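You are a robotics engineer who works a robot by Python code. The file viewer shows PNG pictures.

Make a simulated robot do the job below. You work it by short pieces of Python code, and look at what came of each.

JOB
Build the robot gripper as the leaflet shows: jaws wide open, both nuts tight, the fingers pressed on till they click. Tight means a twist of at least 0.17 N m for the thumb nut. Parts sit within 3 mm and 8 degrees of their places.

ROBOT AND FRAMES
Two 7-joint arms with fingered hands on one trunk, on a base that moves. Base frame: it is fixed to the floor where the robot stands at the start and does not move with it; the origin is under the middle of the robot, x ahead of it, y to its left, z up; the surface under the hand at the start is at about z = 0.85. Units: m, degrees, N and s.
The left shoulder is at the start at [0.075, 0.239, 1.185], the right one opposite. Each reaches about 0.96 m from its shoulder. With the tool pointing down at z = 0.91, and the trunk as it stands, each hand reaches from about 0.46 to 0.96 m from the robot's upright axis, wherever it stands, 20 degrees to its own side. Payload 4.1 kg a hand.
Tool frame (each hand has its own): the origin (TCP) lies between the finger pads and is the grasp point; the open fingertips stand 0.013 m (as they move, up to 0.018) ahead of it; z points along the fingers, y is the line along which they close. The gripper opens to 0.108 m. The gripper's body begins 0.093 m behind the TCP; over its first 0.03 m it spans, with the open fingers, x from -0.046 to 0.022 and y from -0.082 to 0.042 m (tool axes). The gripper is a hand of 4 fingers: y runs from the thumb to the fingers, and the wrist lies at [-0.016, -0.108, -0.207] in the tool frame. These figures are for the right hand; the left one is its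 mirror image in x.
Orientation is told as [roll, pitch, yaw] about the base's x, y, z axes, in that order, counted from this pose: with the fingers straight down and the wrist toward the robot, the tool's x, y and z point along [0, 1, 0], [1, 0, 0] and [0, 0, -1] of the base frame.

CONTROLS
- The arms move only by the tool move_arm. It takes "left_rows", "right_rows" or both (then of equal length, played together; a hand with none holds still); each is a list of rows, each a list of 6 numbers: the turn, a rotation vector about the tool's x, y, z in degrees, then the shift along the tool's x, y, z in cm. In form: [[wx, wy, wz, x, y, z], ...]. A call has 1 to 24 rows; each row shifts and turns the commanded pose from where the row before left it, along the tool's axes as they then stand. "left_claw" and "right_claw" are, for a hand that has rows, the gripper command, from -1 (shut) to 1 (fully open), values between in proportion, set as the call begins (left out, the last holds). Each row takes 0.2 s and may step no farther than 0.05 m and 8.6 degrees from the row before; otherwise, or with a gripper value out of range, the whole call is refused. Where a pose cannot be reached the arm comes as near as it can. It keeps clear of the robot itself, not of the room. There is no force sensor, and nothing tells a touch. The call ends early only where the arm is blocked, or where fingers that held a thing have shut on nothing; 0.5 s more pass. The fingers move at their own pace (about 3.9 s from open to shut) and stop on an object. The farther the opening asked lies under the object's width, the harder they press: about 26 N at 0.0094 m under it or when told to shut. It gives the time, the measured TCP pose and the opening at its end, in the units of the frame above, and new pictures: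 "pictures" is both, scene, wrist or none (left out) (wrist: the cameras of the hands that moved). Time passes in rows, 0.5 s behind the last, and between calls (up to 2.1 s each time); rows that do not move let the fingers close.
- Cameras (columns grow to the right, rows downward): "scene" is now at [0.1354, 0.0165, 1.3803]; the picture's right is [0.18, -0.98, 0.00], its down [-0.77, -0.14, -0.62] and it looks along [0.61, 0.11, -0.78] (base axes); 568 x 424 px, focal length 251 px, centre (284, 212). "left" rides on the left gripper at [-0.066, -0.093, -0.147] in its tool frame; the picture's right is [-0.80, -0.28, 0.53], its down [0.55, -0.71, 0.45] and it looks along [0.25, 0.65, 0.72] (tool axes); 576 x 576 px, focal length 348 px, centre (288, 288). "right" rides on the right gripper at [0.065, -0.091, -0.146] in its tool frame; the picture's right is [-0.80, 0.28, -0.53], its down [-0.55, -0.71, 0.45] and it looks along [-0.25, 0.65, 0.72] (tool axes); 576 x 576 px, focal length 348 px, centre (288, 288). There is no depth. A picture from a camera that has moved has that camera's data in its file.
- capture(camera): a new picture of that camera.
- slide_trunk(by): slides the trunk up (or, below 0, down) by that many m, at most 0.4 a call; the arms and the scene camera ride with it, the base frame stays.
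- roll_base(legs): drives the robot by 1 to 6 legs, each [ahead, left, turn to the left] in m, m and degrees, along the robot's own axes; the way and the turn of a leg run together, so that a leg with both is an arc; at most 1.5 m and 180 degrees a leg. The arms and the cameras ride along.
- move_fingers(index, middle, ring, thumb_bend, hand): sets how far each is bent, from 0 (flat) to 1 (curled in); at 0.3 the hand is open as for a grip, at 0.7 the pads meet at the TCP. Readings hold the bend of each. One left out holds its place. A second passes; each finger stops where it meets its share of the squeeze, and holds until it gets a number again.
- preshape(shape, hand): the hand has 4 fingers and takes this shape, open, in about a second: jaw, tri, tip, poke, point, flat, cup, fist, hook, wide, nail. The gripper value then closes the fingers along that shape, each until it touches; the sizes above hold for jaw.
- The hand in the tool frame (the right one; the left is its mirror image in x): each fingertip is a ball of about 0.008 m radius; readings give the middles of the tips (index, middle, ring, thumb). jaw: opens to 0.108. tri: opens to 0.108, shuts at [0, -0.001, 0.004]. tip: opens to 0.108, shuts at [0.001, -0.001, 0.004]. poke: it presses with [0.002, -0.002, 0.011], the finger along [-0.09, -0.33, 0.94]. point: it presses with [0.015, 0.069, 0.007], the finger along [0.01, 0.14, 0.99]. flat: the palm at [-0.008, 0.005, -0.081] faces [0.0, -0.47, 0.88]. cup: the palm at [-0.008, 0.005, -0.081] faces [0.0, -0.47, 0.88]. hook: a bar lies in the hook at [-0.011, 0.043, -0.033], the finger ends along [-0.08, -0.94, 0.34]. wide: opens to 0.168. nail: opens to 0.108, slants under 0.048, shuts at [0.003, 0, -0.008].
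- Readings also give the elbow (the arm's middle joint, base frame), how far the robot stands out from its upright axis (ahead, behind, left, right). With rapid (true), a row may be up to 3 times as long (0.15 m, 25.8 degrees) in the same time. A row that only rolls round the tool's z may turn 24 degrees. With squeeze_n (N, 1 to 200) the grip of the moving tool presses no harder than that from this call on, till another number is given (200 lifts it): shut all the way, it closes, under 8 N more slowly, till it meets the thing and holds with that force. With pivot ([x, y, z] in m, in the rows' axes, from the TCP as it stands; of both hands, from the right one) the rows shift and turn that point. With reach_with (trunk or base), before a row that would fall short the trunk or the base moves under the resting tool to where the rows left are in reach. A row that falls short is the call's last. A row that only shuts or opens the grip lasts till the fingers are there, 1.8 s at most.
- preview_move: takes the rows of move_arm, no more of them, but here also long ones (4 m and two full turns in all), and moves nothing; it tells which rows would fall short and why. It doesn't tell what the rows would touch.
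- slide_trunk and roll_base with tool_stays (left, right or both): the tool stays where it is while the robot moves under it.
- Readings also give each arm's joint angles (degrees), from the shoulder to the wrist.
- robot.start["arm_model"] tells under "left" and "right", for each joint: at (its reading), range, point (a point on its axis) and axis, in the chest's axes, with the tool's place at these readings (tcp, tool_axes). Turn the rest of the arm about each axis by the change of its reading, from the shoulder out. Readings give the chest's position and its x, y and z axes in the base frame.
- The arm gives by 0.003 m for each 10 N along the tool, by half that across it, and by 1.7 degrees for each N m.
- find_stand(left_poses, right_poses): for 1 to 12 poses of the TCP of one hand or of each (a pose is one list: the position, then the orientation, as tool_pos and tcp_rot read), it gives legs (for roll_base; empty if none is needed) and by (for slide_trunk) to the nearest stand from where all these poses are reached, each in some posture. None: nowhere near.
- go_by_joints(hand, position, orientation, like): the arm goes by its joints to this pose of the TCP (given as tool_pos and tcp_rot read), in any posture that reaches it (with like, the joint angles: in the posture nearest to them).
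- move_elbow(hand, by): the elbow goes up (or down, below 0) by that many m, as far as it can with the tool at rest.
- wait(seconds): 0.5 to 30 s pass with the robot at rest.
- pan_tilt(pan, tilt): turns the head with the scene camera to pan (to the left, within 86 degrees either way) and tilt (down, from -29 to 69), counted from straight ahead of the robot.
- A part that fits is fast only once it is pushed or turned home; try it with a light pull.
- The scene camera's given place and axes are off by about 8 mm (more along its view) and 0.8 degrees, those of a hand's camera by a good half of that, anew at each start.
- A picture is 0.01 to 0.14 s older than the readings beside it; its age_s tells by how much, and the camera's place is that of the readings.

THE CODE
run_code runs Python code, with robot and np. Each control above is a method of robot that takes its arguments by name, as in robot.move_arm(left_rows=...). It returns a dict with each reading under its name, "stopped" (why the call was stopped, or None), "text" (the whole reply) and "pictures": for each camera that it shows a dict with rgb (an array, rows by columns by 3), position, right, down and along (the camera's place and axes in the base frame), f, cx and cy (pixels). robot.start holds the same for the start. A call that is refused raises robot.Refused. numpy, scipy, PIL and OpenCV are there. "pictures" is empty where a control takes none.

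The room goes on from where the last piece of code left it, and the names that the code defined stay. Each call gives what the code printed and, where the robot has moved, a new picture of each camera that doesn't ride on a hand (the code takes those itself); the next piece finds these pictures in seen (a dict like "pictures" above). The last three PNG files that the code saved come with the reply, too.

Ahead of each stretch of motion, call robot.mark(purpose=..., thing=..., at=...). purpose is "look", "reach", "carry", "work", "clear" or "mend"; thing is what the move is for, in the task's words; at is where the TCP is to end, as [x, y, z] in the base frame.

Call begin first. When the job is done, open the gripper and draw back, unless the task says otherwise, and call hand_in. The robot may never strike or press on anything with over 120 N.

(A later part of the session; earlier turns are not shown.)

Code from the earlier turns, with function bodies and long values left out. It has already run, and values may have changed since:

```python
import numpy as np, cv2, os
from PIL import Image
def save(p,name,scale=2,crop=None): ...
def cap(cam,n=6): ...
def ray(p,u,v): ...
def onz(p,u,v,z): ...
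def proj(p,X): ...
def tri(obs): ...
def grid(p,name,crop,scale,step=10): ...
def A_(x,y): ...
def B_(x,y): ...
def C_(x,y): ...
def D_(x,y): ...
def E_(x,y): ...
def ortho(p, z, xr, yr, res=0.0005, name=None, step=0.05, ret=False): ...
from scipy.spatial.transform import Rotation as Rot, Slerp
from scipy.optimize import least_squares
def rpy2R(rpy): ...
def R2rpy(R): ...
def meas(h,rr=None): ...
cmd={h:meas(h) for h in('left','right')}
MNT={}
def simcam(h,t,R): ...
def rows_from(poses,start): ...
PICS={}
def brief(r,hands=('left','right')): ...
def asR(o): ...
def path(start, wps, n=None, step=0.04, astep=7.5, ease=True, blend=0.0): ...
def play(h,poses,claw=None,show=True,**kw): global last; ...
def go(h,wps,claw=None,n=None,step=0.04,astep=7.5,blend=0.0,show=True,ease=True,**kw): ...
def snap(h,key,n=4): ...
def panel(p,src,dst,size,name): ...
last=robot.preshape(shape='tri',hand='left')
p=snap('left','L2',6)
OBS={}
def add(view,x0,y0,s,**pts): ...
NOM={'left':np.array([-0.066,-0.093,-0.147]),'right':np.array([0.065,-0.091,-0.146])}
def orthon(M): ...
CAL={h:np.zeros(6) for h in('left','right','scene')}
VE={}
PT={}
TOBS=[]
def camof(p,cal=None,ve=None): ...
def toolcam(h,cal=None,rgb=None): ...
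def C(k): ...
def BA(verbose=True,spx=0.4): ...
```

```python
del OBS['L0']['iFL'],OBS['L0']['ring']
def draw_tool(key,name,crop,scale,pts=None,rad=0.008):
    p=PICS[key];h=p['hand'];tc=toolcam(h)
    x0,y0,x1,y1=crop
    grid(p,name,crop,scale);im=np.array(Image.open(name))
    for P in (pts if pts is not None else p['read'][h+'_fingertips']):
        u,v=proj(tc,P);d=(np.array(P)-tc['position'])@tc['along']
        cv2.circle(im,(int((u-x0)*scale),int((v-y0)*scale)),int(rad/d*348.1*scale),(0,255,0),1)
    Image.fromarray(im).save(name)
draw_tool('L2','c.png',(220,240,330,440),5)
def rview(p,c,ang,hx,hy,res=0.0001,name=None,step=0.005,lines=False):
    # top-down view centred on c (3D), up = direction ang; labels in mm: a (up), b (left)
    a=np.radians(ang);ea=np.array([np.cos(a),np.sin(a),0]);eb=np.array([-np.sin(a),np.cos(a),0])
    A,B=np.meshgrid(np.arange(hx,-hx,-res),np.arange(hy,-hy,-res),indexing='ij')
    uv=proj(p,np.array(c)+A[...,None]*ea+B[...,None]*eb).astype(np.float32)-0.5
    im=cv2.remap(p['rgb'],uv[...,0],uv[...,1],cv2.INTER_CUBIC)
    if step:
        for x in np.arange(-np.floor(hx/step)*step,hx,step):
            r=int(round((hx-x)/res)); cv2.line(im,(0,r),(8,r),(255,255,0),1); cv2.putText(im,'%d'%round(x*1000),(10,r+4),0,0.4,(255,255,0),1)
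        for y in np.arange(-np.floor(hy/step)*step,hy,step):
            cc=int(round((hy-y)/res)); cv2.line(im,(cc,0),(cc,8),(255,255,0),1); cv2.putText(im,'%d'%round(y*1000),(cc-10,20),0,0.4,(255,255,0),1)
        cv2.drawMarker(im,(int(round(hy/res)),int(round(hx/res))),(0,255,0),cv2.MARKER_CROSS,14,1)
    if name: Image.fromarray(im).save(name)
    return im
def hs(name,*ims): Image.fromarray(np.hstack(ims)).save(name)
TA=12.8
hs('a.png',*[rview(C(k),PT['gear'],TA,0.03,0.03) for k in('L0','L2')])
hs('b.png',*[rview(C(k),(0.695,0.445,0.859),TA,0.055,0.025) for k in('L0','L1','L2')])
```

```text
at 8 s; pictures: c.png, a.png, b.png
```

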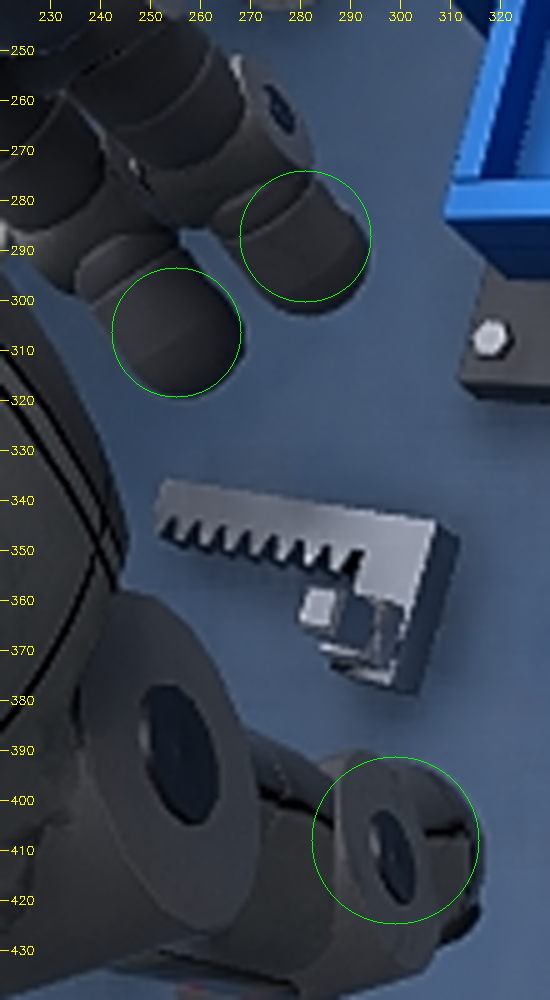

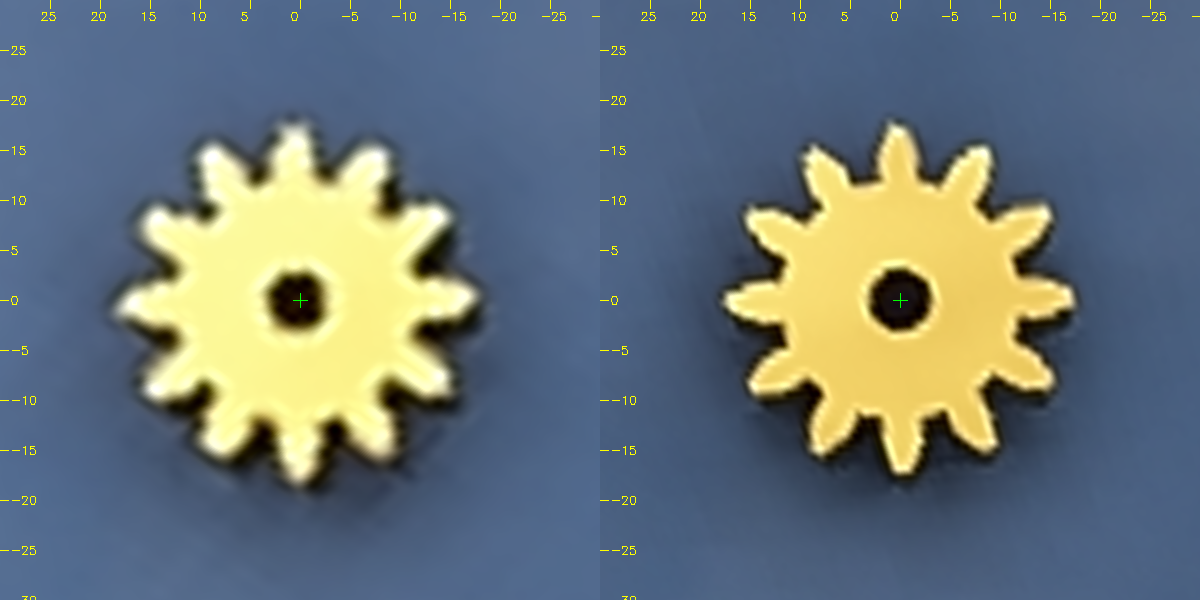

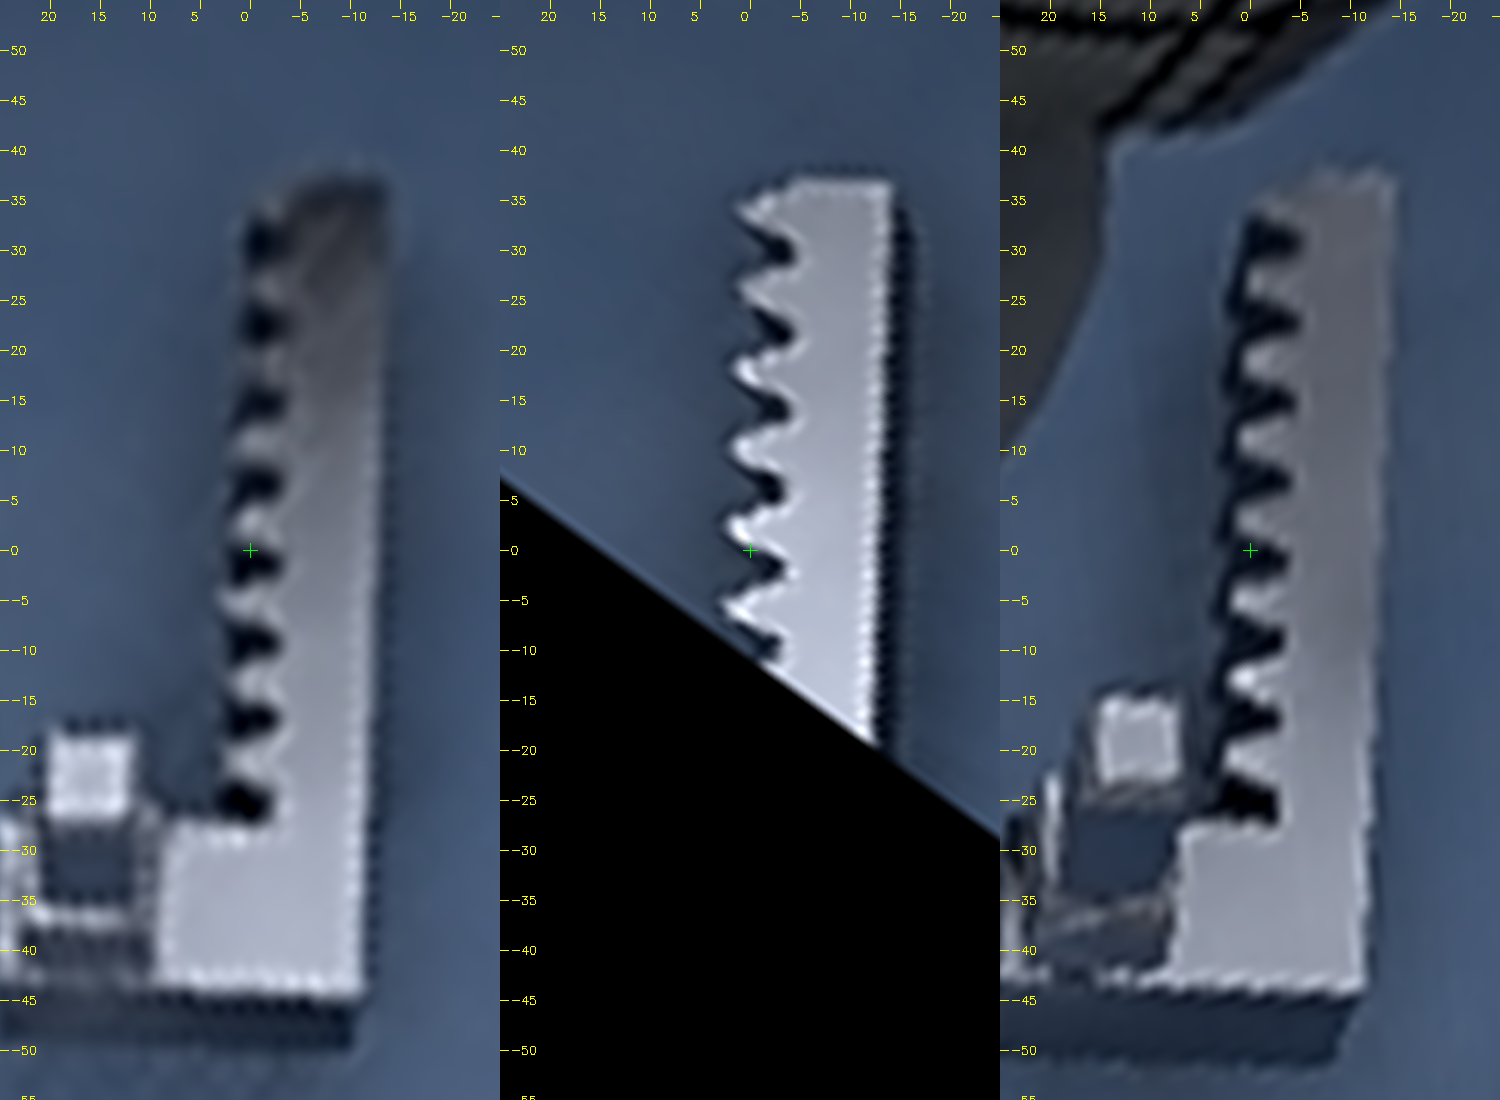

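```python
TOBS+= [('left',np.array([-0.0097,0.0355,0.0042]),280.7,289.3,1.5),('left',np.array([0.0105,0.0345,0.0042]),255.8,306.8,1.5)]
G=PT['gear'].copy()
robot.mark(purpose='reach',thing='gear (pinion)',at=[float(G[0]),float(G[1]),0.861])
go('left',[((G[0],G[1],0.90),(0,0,-61.4))])
p=snap('left','L3',6); save(p,'a.png',2)
def marks(key,names,name,half=14,scale=7,cols=6):
    p=C(key);tiles=[];org={}
    pad=cv2.copyMakeBorder(p['rgb'],half,half,half,half,cv2.BORDER_CONSTANT)
    for k in names:
        if (PT[k]-p['position'])@p['along']<=0: continue
        u,v=proj(p,PT[k])
        if not(0<u<p['rgb'].shape[1] and 0<v<p['rgb'].shape[0]): continue
        M=np.float32([[1/scale,0,u-half+0.5/scale-0.5],[0,1/scale,v-half+0.5/scale-0.5]])
        t=cv2.warpAffine(p['rgb'],M,(2*half*scale,)*2,flags=cv2.INTER_CUBIC|cv2.WARP_INVERSE_MAP)
        t=cv2.copyMakeBorder(t,2,2,2,2,cv2.BORDER_CONSTANT)
        c=half*scale+2
        cv2.drawMarker(t,(c,c),(255,0,255),cv2.MARKER_CROSS,9,1);cv2.putText(t,k,(4,14),0,0.5,(255,255,0),1)
        i=len(tiles);org[k]=(u,v,(i%cols)*2*c+c,(i//cols)*2*c+c,scale);tiles.append(t)
    while len(tiles)%cols: tiles.append(np.zeros_like(tiles[0]))
    Image.fromarray(np.vstack([np.hstack(tiles[i:i+cols]) for i in range(0,len(tiles),cols)])).save(name)
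    PICS[key]['org']=org
def addm(key,**pts):
    for k,(x,y) in pts.items():
        u,v,X,Y,s=PICS[key]['org'][k];OBS.setdefault(key,{})[k]=(u+(x-X)/s,v+(y-Y)/s)
marks('L3',list(PT),'b.png')
```

```text
t=9.0 stopped=None
 left pos [0.4881, 0.4877, 0.9] rot [0.2, -0.4, -61.3] gap 0.0549 q [1.1, 84.4, -3.7, 109.7, 110.4, -62.1, -48.0] err(mm) [-1.6 -0.9  0. ]
   tips [[-0.0095, 0.0353, 0.0036], [0.0105, 0.0345, 0.0042], [0.0264, -0.0065, -0.0596], [0.0029, -0.0361, 0.0033]] elbow [0.1053, 0.6188, 1.1434]
 chest [0.0035, 0.0019, 1.1833]
at 9 s; pictures: scene, a.png, b.png
```

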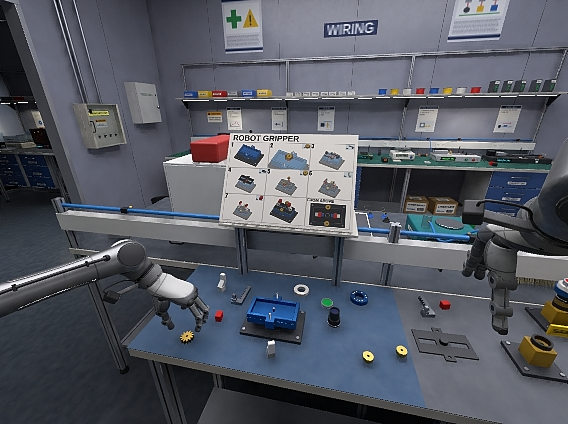

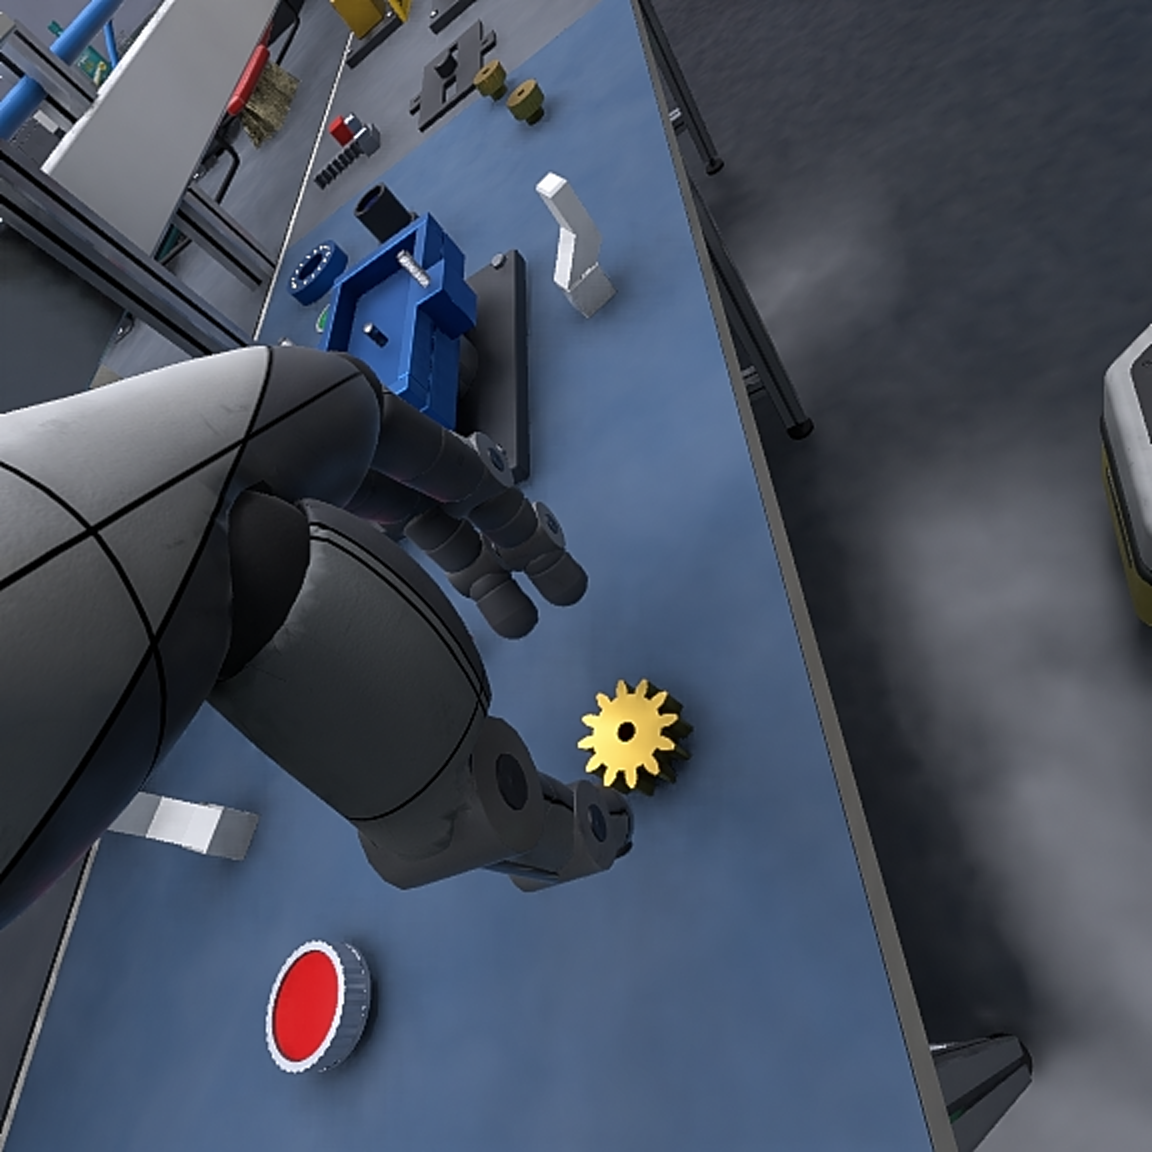

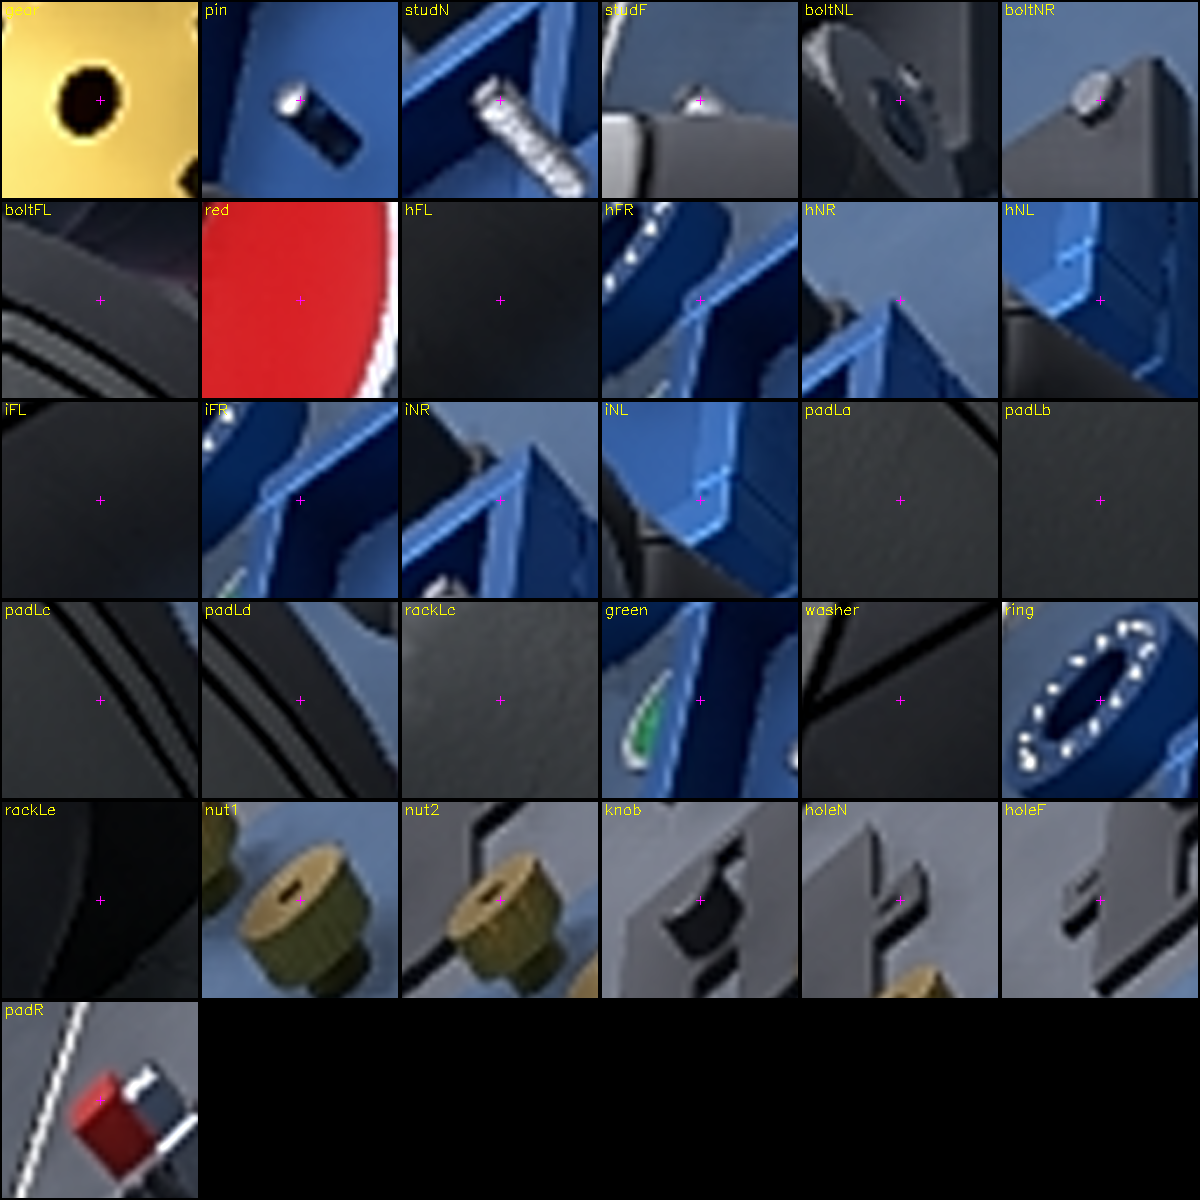

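```python
addm('L3',gear=(89,101),pin=(292,99),studN=(490,95),boltNR=(1092,93),hFR=(690,295),hNR=(893,298),nut1=(290,891),nut2=(490,893),knob=(690,897),holeN=(898,895),holeF=(1091,886),padR=(94,1096),ring=(1086,695))
add('L3',0,0,2,red=(306.5,1005))
BA(['gear','pin','studN','studF','hNL','hNR','hFR','hFL','nut1','nut2','knob','holeN','holeF','padR'])
hs('a.png',*[rview(C('L3'),PT['gear']-[0,0,dz],TA,0.03,0.03) for dz in(0,0.010)])
```

```text
cost 38.69063390470918 136
left [ 2.8017  6.5139 -1.8935] [-0.3363  0.1121 -0.1606] sd [0.7 0.7 1.3] [0.11 0.13 0.14]
right [-0.4214 -1.4962 -6.7879] [ 0.1225 -0.0675  0.3639] sd [2.3 2.1 1.9] [0.23 0.23 0.18]
scene [ 5.5104 -0.4565  5.3417] [-0.6651  0.043   0.4329] sd [2.9 3.2 2.3] [0.26 0.21 0.18]
L0 [-0.1 -0.4  0.2] [-0.01 -0.01 -0.01] rms 0.26 []
L2 [0.2 0.5 0.1] [-0.   -0.04  0.  ] rms 0.27 []
L1 [-0.2  0.1 -0.1] [0.02 0.02 0.04] rms 0.21 []
R0 [-0.1  0.1  0.1] [ 0.02 -0.01 -0.01] rms 0.32 []
S1 [ 0.1 -0.  -0. ] [ 0.    0.01 -0.  ] rms 0.29 []
L3 [ 0.1 -0.2 -0.3] [ 0.    0.05 -0.  ] rms 0.32 []
gear [0.4904 0.4881 0.86  ] [1.  0.8 1.6]
pin [0.6324 0.2979 0.9073] [1.3 0.9 1.4]
studN [0.593  0.2892 0.9258] [1.2 0.9 1.3]
studF [0.6713 0.3069 0.9255] [1.4 0.9 1.6]
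hFL [0.6515 0.3709 0.9073] [1.9 1.  2.5]
hFR [0.681  0.2397 0.9086] [1.4 1.  1.5]
hNR [0.6135 0.2244 0.9087] [1.4 1.1 1.4]
hNL [0.583  0.3566 0.909 ] [1.5 1.  2.3]
nut1 [0.6245 0.0378 0.8669] [1.7 1.6 1.6]
nut2 [ 0.675  -0.0358  0.8672] [1.9 1.8 1.7]
knob [ 0.7547 -0.1351  0.8633] [2.4 2.3 1.9]
holeN [ 0.7136 -0.1454  0.854 ] [2.3 2.3 1.9]
holeF [ 0.7943 -0.1243  0.8514] [2.5 2.3 2. ]
padR [ 0.9033 -0.1511  0.8703] [3.  2.6 2.1]
at 9 s; pictures: a.png
```

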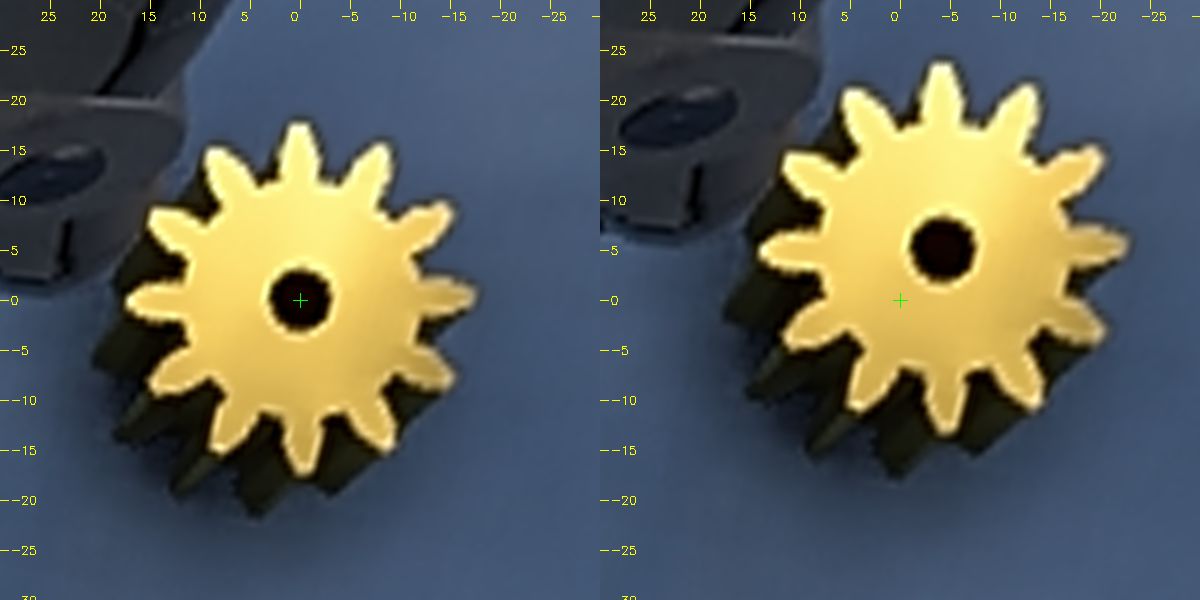

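```python
def true_pose(key):
    p=PICS[key];h=p['hand'];c=C(key);tc=toolcam(h)
    W=np.stack([c['right'],c['down'],c['along']],1);M=np.stack([tc['right'],tc['down'],tc['along']],1)
    R=W@M.T; return c['position']-R@tc['position'],R
def sync(h,key=None):
    t,R=meas(h)
    if key:
        t2,R2=true_pose(key); t=t2;R=R2
    print('sync',h,((t-cmd[h][0])*1000).round(1),R2rpy(R).round(2)); cmd[h]=(t,R)
def Z(yaw): return rpy2R((0,0,yaw))
def hold(h,n=1,claw=None,**kw): return play(h,[cmd[h]]*n,claw,**kw)
sync('left','L3')
Rg=Z(-61.6); tg=PT['gear']-Rg@np.array([0.0005,0.0005,0]); tg[2]=0.8622
go('left',[(tg+[0,0,0.015],Rg),(tg,Rg)],step=0.015,claw=-0.12)
hold('left',1,claw=-1,squeeze_n=12)
print(last['text'])
p=snap('left','L4',4); draw_tool('L4','a.png',(200,260,400,460),5)
```

```text
sync left [-1.6 -1.4  0.3] [  0.14  -0.23 -61.32]
t=10.3 stopped=None
 left pos [0.4905, 0.4886, 0.8627] rot [-0.2, 0.1, -61.6] gap 0.0485 q [2.6, 80.7, -7.6, 107.6, 106.9, -61.8, -49.6] err(mm) [0.8 0.3 0.5]
   tips [[-0.0086, 0.0313, 0.0041], [0.0108, 0.0304, 0.0043], [0.0272, -0.0077, -0.0585], [0.0021, -0.0322, 0.0024]] elbow [0.1096, 0.614, 1.1175]
 chest [0.0036, 0.0014, 1.1834]
t=12.2 stopped=None
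 left pos [0.4904, 0.4887, 0.8626] rot [-0.2, 0.1, -61.7] gap 0.0255 q [2.6, 80.7, -7.6, 107.6, 106.9, -61.9, -49.7] err(mm) [0.7 0.4 0.4]
   tips [[-0.0098, 0.0192, 0.0037], [0.0099, 0.0174, 0.0044], [0.0272, -0.0082, -0.0663], [0.0018, -0.0213, 0.0033]] elbow [0.1096, 0.614, 1.1175]
 chest [0.0033, 0.0014, 1.1833]
time_s: 12.2
left_tool_pos: [0.4904, 0.4887, 0.8626]
left_tcp_rot: [-0.2, 0.1, -61.7]
left_finger_gap: 0.0255
left_shape: tri
left_bend: [0.61, 0.62, 0.99, 0.59]
left_fingertips: [[-0.0098, 0.0192, 0.0037], [0.0099, 0.0174, 0.0044], [0.0272, -0.0082, -0.0663], [0.0018, -0.0213, 0.0033]]
left_joint angles: [2.6, 80.7, -7.6, 107.6, 106.9, -61.9, -49.7]
left_elbow: [0.1096, 0.614, 1.1175]
right_tool_pos: [0.5536, -0.1018, 1.1611]
right_tcp_rot: [-0.1, 0.2, 0.0]
right_finger_gap: 0.1076
right_shape: jaw
right_bend: [0.3, 0.3, 0.3, 0.3]
right_fingertips: [[0.0084, 0.0608, 0.0037], [-0.0112, 0.0614, 0.0035], [-0.028, 0.0626, 0.0001], [-0.0069, -0.0612, 0.0019]]
right_joint angles: [89.9, 56.4, -51.0, 111.6, -106.6, 98.9, -109.7]
right_elbow: [0.405, -0.4405, 1.2889]
left joints allow a turn about the tool's z of: [150.0, -180.0]
trunk travel left (down, up): [-0.691, 0.249]
robot x, y, heading: [-0.0016, 0.0006, 0.2]
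stands out: [0.634, 0.289, 0.688, 0.513]
chest position: [0.0033, 0.0014, 1.1833]
chest axes: [[1.0, 0.0, -0.0031], [0.0, 1.0, -0.001], [0.0031, 0.001, 1.0]]
head pan, tilt: [24.9, 22.0]
at 12 s; pictures: scene, a.png
```

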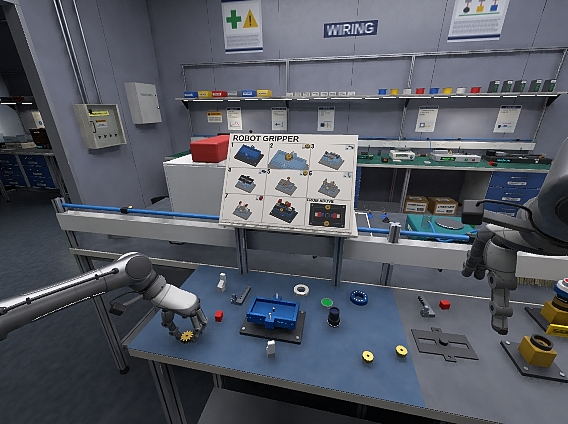

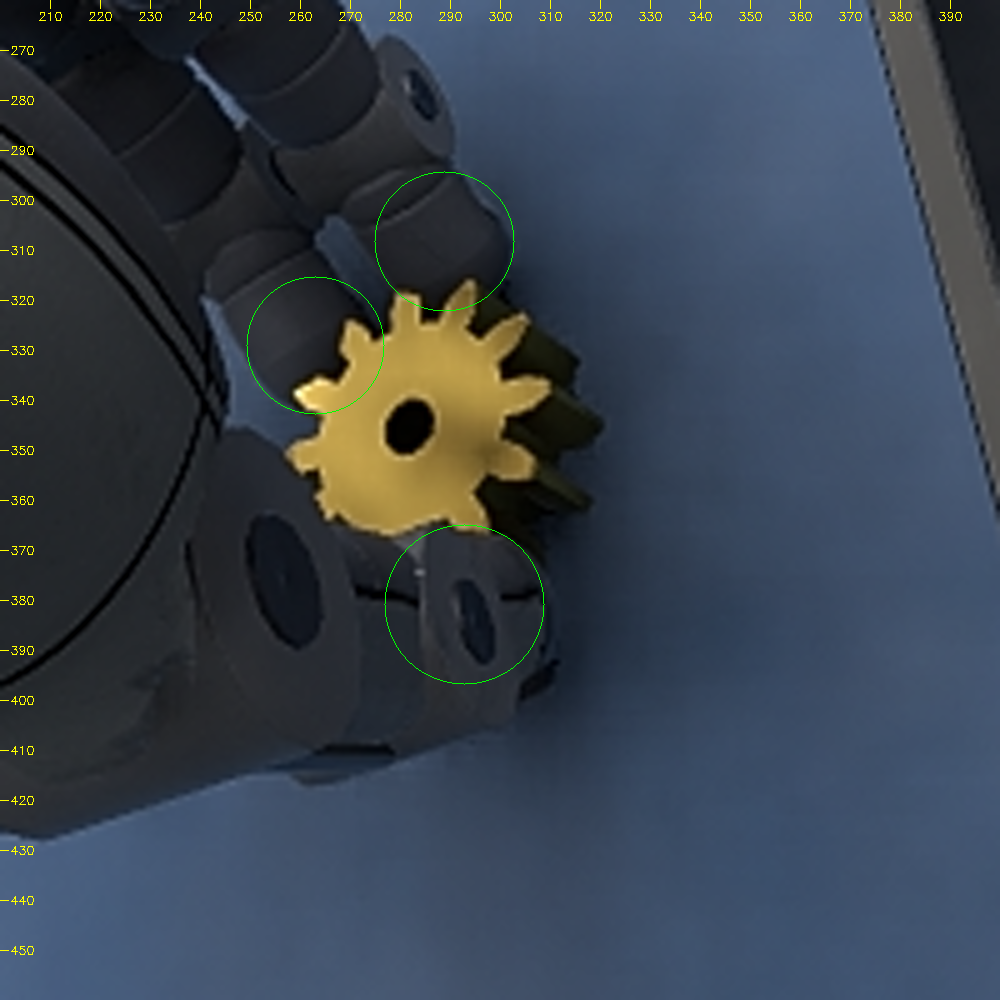

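```python
def fitpose(cam,M,uv,t0,R0_,w=None,prior=(0.01,20),spx=0.4):
    M=np.array(M,float);uv=np.array(uv,float)
    pt=np.broadcast_to(prior[0],3);pr=np.radians(np.broadcast_to(prior[1],3))
    def f(x):
        R=Rot.from_rotvec(x[3:]).as_matrix()@R0_
        return np.r_[((proj(cam,t0+x[:3]+M@R.T)-uv)/spx).ravel(),x[:3]/pt,x[3:]/pr]
    s=least_squares(f,np.zeros(6),x_scale=0.001)
    sd=np.sqrt(np.diag(np.linalg.inv(s.jac.T@s.jac)))
    R=Rot.from_rotvec(s.x[3:]).as_matrix()@R0_
    print('fit t',t0+s.x[:3],'eul',Rot.from_matrix(R).as_euler('xyz',degrees=True).round(1),'sd',(sd[:3]*1000).round(1),np.degrees(sd[3:]).round(1),'res',(s.fun[:-6]*spx).round(1))
    return t0+s.x[:3],R
def Rz(a): return Rot.from_euler('z',a,degrees=True).as_matrix()
c=C('L4')
tips=np.array([[0.0175*np.cos(a),0.0175*np.sin(a),0] for a in np.radians(np.arange(12)*30)])
print((proj(c,PT['gear'])-[200,260])*5);print((proj(c,PT['gear']+tips@Rz(13.6).T)-[200,260])*5)
hs('a.png',rview(c,PT['gear'],TA,0.03,0.03))
```

```text
[404.6128 420.0661]
[[273.1442 463.8486]
 [291.9951 533.0511]
 [343.0785 575.7027]
 [414.7144 576.9926]
 [486.3306 533.4138]
 [535.1763 457.2767]
 [546.3333 372.8695]
 [518.6853 305.6216]
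 [462.9805 272.4389]
 [395.5128 278.6992]
 [332.7166 320.3415]
 [288.4996 386.9738]]
at 12 s; pictures: a.png
```

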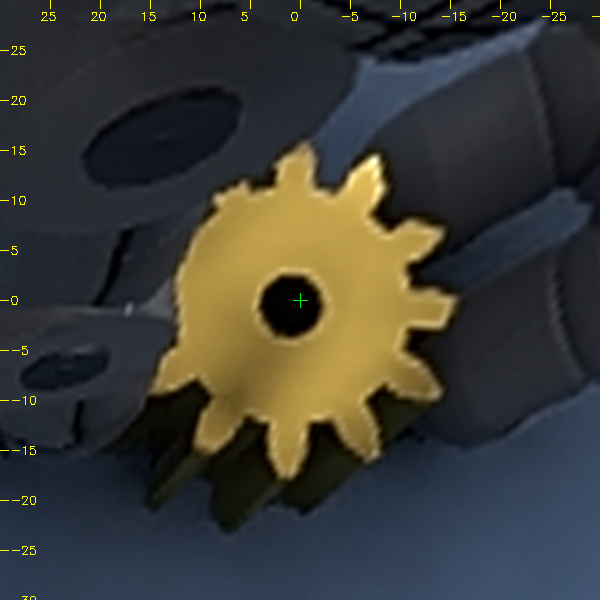

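```python
EA=np.array([np.cos(np.radians(TA)),np.sin(np.radians(TA)),0]);EB=np.array([-EA[1],EA[0],0]);EZ=np.array([0,0,1.])
t,R=true_pose('L4'); gear_t=R.T@(PT['gear']-0.0006*EA+0.0009*EB-t); print(gear_t)
Rp=Z(-61.6+1.5+4.0); tp=PT['pin']-Rp@gear_t; tp[2]=0.952
robot.mark(purpose='carry',thing='gear onto the centre pin',at=[float(tp[0]),float(tp[1]),0.91])
cmd['left']=(cmd['left'][0]+[0.0006,0.0003,0.0003],cmd['left'][1])
t0=cmd['left'][0]
go('left',[(t0+[0,0,0.02],Rg),(t0+[0.01,-0.015,0.07],Rg),(tp+[-0.06,0.08,0.015],Rp),(tp,Rp)],step=0.03,blend=0.7)
p=snap('left','L5',6); grid(p,'a.png',(180,200,480,500),4)
marks('L5',list(PT),'b.png')
```

```text
[ 0.0011 -0.0001  0.0029]
t=15.6 stopped=None
 left pos [0.6315, 0.2963, 0.951] rot [-0.1, 0.4, -56.4] gap 0.0261 q [40.6, 63.5, -28.8, 109.6, 85.2, -70.3, -12.7] err(mm) [ 0.  -0.9 -1. ]
   tips [[-0.0098, 0.0192, 0.0037], [0.0099, 0.0174, 0.0044], [0.0267, -0.0046, -0.0712], [0.0018, -0.0213, 0.0033]] elbow [0.2846, 0.5495, 1.0829]
 chest [0.0048, 0.0013, 1.1824]
at 16 s; pictures: scene, a.png, b.png
```

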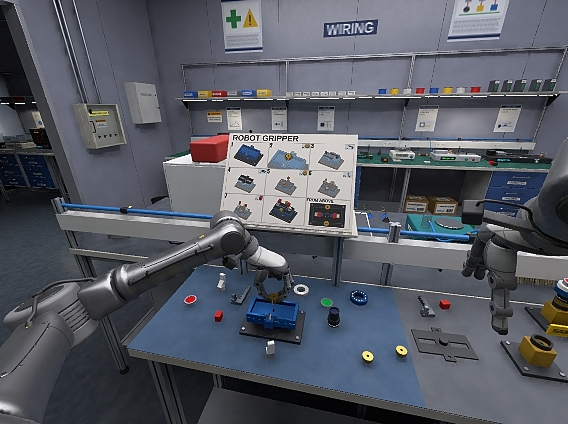

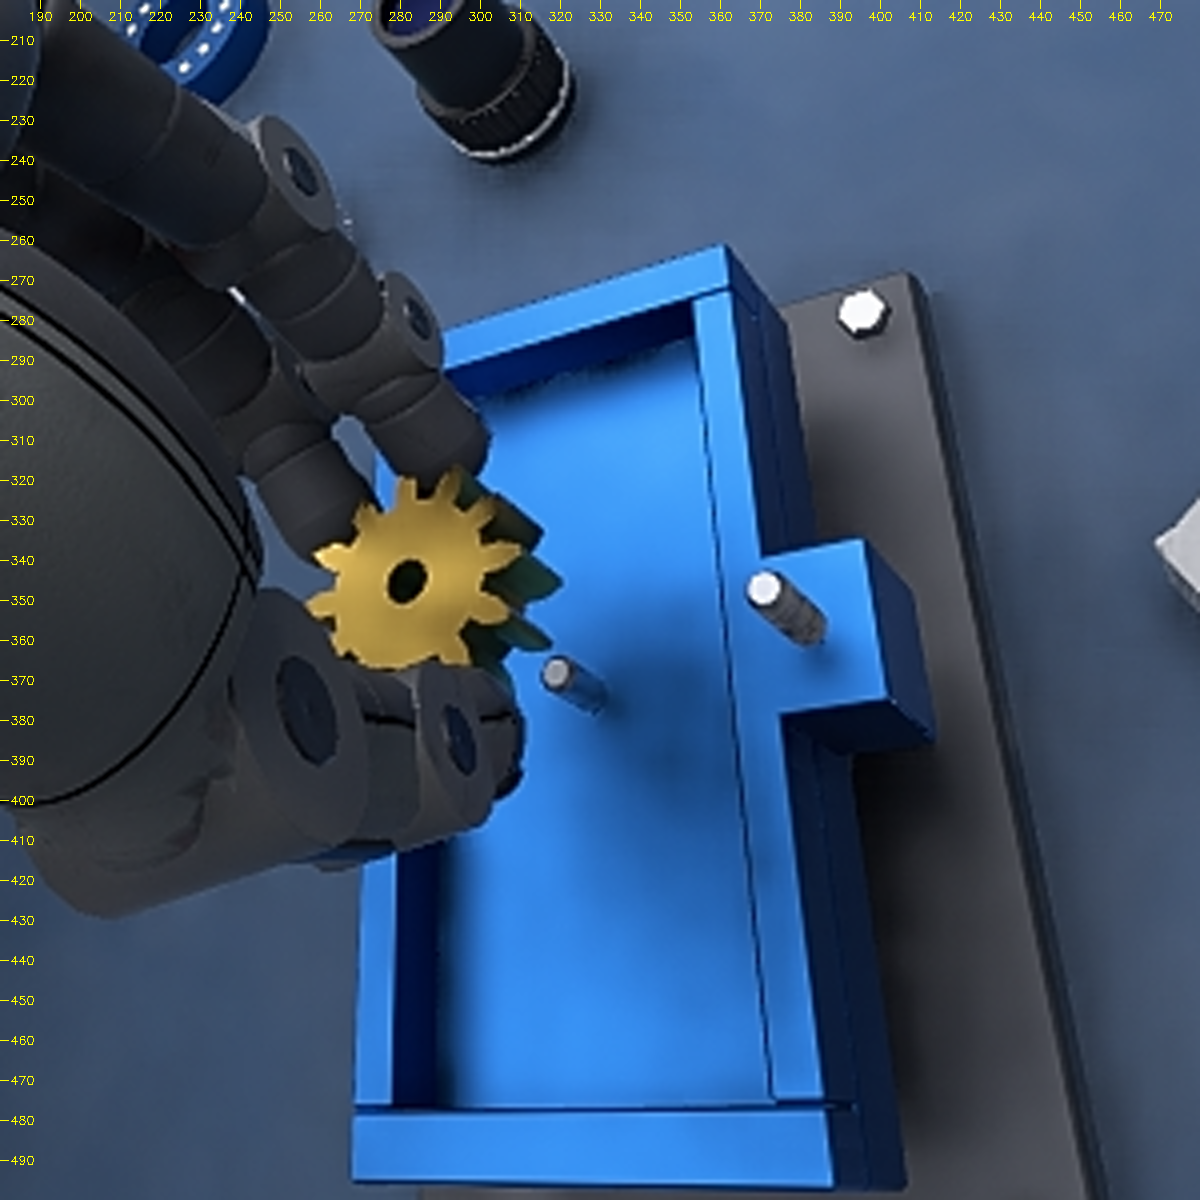

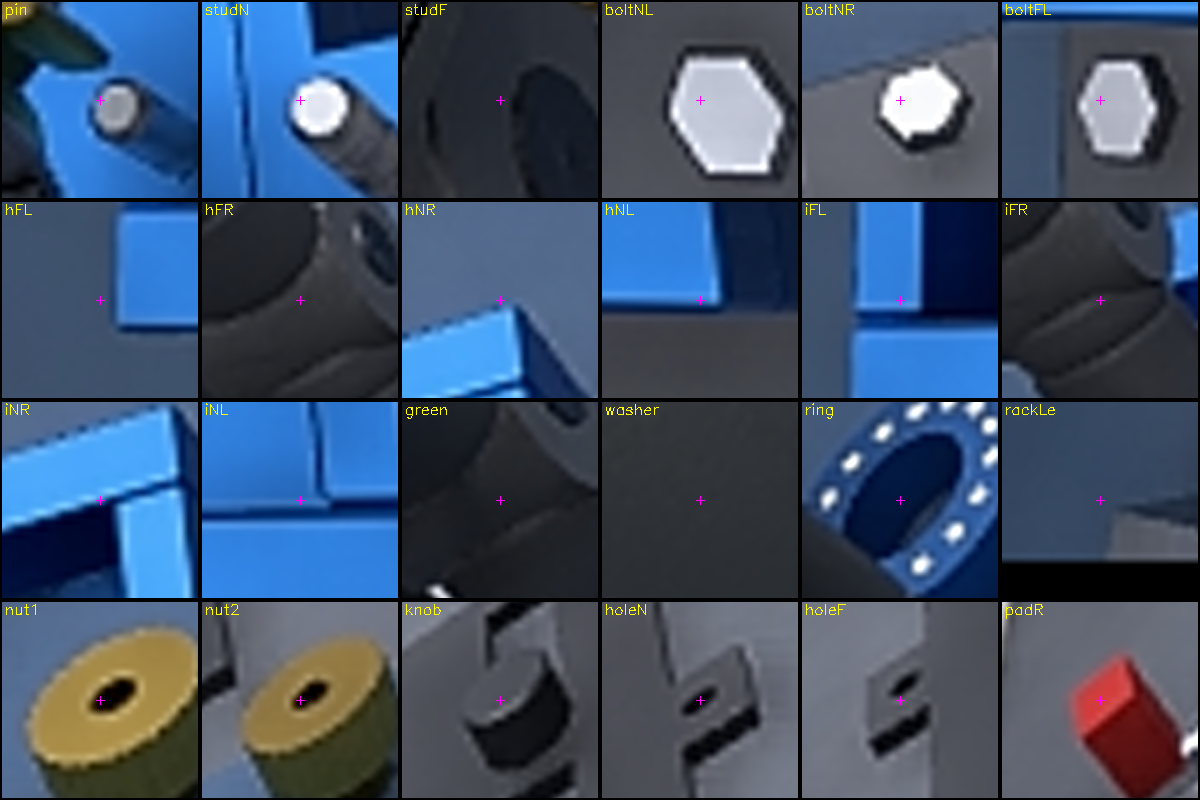

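```python
addm('L5',pin=(116,108),studN=(319,106),boltNL=(725,115),boltNR=(919,101),boltFL=(1118,107),hFL=(116,326),hNR=(514,305),hNL=(721,305),iFL=(922,312),iNR=(115,503),iNL=(325,497),nut1=(113,695),nut2=(313,694),knob=(507,687),holeN=(700,699),holeF=(905,684),padR=(1103,696),ring=(904,497))
BA(['gear','pin','studN','studF','hNL','hNR','hFR','hFL','iNL','iNR','iFR','iFL','nut1','nut2','knob','holeN','holeF','padR'])
t,R=true_pose('L5');print(t,R2rpy(R))
hs('a.png',rview(C('L5'),t+R@gear_t,TA,0.03,0.03),rview(C('L5'),t+R@gear_t-0.01*EZ,TA,0.03,0.03))
grid(PICS['L5'],'b.png',(245,305,335,385),12)
```

```text
cost 54.60866414884559 172
left [ 2.3705  6.4894 -2.0935] [-0.3769  0.1774 -0.0376] sd [0.7 0.7 1.2] [0.1  0.12 0.12]
right [-1.3209 -1.2995 -7.6979] [ 0.0719 -0.1544  0.4232] sd [2.2 2.1 1.8] [0.22 0.23 0.17]
scene [ 4.3767 -0.2685  5.6856] [-0.6623  0.0756  0.5472] sd [2.8 3.1 2.1] [0.25 0.2  0.16]
L0 [ 0.  -0.3  0.1] [ 0.01 -0.01 -0.  ] rms 0.31 [('iNL', 1.0)]
L2 [-0.1  0.8  0.1] [-0.06 -0.02 -0.  ] rms 0.33 [('holeF', 1.2)]
L1 [-0.4  0.  -0.3] [0.02 0.06 0.05] rms 0.22 []
R0 [-0.1  0.1  0.2] [ 0.02 -0.   -0.01] rms 0.27 []
S1 [ 0.1 -0.  -0. ] [ 0.    0.01 -0.  ] rms 0.29 []
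L3 [-0.1 -0.2 -0.2] [-0.04  0.02 -0.03] rms 0.34 []
L5 [ 0.6 -0.4  0.1] [ 0.07 -0.01  0.01] rms 0.37 []
gear [0.4897 0.4886 0.8616] [0.9 0.7 1.5]
pin [0.6311 0.2987 0.9082] [1.  0.7 1.3]
studN [0.592  0.2898 0.9265] [1.  0.7 1.2]
studF [0.67   0.3075 0.9263] [1.1 0.8 1.5]
hFL [0.6488 0.372  0.9101] [1.2 0.7 1.6]
hFR [0.6795 0.2405 0.9094] [1.1 0.9 1.4]
hNR [0.6123 0.2254 0.9094] [1.1 0.9 1.3]
hNL [0.5826 0.3569 0.9087] [1.  0.7 1.5]
iFR [0.6713 0.2475 0.909 ] [1.2 0.9 1.5]
iNR [0.616  0.2364 0.9106] [1.2 1.1 1.8]
iNL [0.591  0.3493 0.9084] [1.  0.7 1.6]
iFL [0.6456 0.3618 0.9086] [1.1 0.7 1.6]
nut1 [0.6227 0.0392 0.8675] [1.3 1.4 1.4]
nut2 [ 0.6729 -0.0343  0.8676] [1.5 1.6 1.5]
knob [ 0.7521 -0.1334  0.8641] [1.9 2.  1.7]
holeN [ 0.7119 -0.1438  0.8541] [1.8 2.  1.7]
holeF [ 0.7913 -0.1227  0.8527] [2.  2.  1.8]
padR [ 0.9005 -0.1495  0.8706] [2.5 2.3 1.9]
[0.6321 0.2964 0.9506] [  0.0094   0.4833 -56.5264]
at 16 s; pictures: a.png, b.png
```

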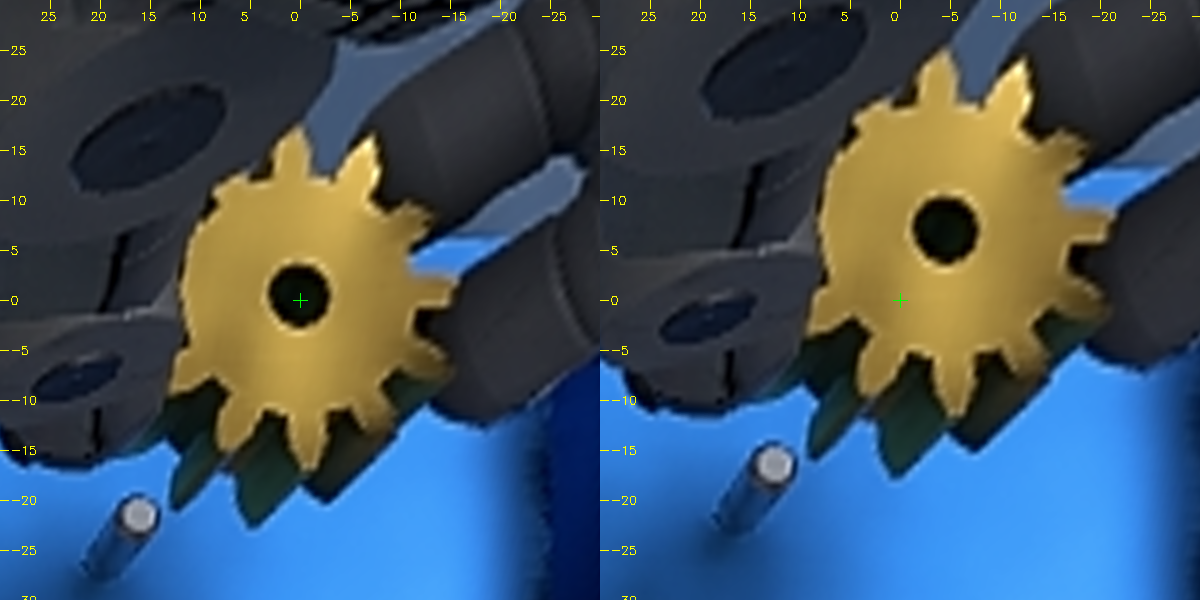

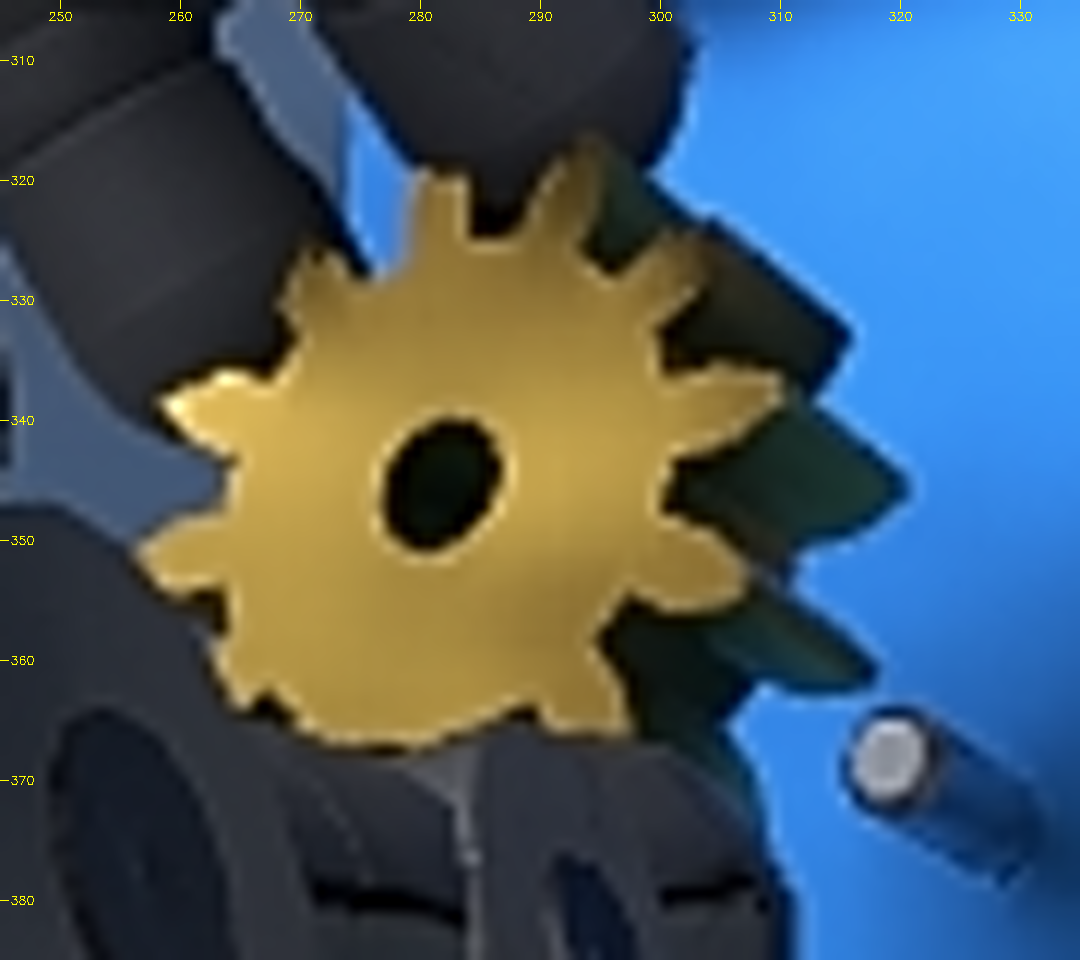

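```python
def auto(key,refs,names=None,half=6,search=6,thr=0.9,up=4):
    c=C(key);got={}
    for ref in refs:
        cr=C(ref)
        for k,(ur,vr) in OBS[ref].items():
            if k not in PT or k in got or (names and k not in names) or k in GONE: continue
            if (PT[k]-c['position'])@c['along']<=0: continue
            X=onz(cr,ur,vr,PT[k][2]);u,v=proj(c,X)
            if not(10<u<c['rgb'].shape[1]-10 and 10<v<c['rgb'].shape[0]-10): continue
            g=np.arange(-half*up,half*up+1)/up;U,V=np.meshgrid(u+g,v+g)
            D=c['along']+((U-c['cx'])/c['f'])[...,None]*c['right']+((V-c['cy'])/c['f'])[...,None]*c['down']
            Pw=c['position']+D*((X[2]-c['position'][2])/D[...,2])[...,None]
            m=proj(cr,Pw).astype(np.float32)-0.5
            T=cv2.remap(cr['rgb'],m[...,0],m[...,1],cv2.INTER_CUBIC)
            g=np.arange(-(half+search)*up,(half+search)*up+1)/up;U,V=np.meshgrid(u+g,v+g)
            S=cv2.remap(c['rgb'],(U-0.5).astype(np.float32),(V-0.5).astype(np.float32),cv2.INTER_CUBIC)
            r=cv2.matchTemplate(S,T,cv2.TM_CCOEFF_NORMED);_,mx,_,(x,y)=cv2.minMaxLoc(r)
            if mx>thr and 0<x<r.shape[1]-1 and 0<y<r.shape[0]-1:
                dx=0.5*(r[y,x-1]-r[y,x+1])/(r[y,x-1]-2*mx+r[y,x+1]);dy=0.5*(r[y-1,x]-r[y+1,x])/(r[y-1,x]-2*mx+r[y+1,x])
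                d=((x+dx)/up-search,(y+dy)/up-search);got[k]=(round(float(d[0]),1),round(float(d[1]),1),round(mx,2))
                OBS.setdefault(key,{})[k]=(u+d[0],v+d[1])
    print(key,got)
GONE={'gear'}
auto('L4',['L3'])
BA(['gear','pin'])
t4,R4=true_pose('L4');Xg=onz(C('L4'),200+409/5,260+427/5,PT['gear'][2]);gear_t=R4.T@(Xg-t4);print(t4,Xg,gear_t)
t,R=true_pose('L5')
M=[[0,0,0]]+[tips[i] for i in(0,11,6,5)]+[tips[i]-[0,0,0.01] for i in(7,6,5)]
uv=np.array([(442,484),(138,550),(163,405),(783,383),(748,575),(850,335),(908,487),(876,675)])/12+[245,305]
g,Rgw=fitpose(C('L5'),M,uv,t+R@gear_t,Rz(TA+3),prior=([0.01,0.01,0.0003],5))
print(t+R@gear_t, 'bottom',g+Rgw@[0,0,-0.01],'pin',onz(C('L5'),*OBS['L5']['pin'],PT['pin'][2]))
```

```text
L4 {'pin': (1.3, -0.2, 0.91), 'boltNR': (1.1, -0.5, 0.92), 'hNR': (1.2, -0.4, 0.94), 'nut1': (0.8, -1.2, 0.92), 'holeF': (0.4, -1.1, 0.96)}
cost 57.13514585713993 182
left [ 2.346   6.4566 -2.188 ] [-0.3998  0.1821 -0.086 ] sd [0.7 0.7 1.2] [0.1  0.11 0.12]
right [-1.4516 -1.4016 -7.6721] [ 0.0666 -0.131   0.4037] sd [2.2 2.1 1.8] [0.22 0.23 0.17]
scene [ 4.6667 -0.3151  5.6482] [-0.6795  0.0481  0.5162] sd [2.8 3.1 2.1] [0.25 0.2  0.16]
L0 [-0.  -0.3  0.1] [ 0.01 -0.   -0.01] rms 0.31 [('iNL', 0.9)]
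L2 [-0.2  0.7  0.1] [-0.07 -0.01 -0.01] rms 0.34 [('holeF', 1.3)]
L1 [-0.3  0.1 -0.3] [0.03 0.06 0.05] rms 0.22 []
R0 [-0.1  0.1  0.1] [ 0.02 -0.   -0.01] rms 0.27 []
S1 [ 0.1 -0.  -0. ] [ 0.    0.01 -0.  ] rms 0.29 []
L3 [-0.2 -0.1 -0.4] [-0.08  0.04 -0.04] rms 0.34 []
L5 [ 0.6 -0.5  0.1] [ 0.06 -0.01  0.  ] rms 0.36 []
L4 [0.3 0.1 0.3] [ 0.05 -0.03  0.06] rms 0.21 []
gear [0.4894 0.4885 0.8613] [0.8 0.7 1.4]
pin [0.6311 0.2985 0.9077] [1.  0.7 1.2]
[0.4891 0.4886 0.8632] [0.4897 0.4898 0.8613] [ 0.0011 -0.0008  0.0018]
fit t [0.6322 0.2973 0.9487] eul [ 7.4 -1.  16.6] sd [0.2 0.1 0.3] [0.8 0.6 0.4] res [ 0.4 -0.3 -1.1  1.7  1.5 -0.9  1.  -0.1  0.1  0.2 -0.1 -0.5 -0.6 -0.2 -1.3  0.1]
[0.6325 0.2975 0.9487] bottom [0.632  0.2986 0.9388] pin [0.6312 0.2986 0.9077]
at 16 s; pictures: none, as the robot has not moved
```

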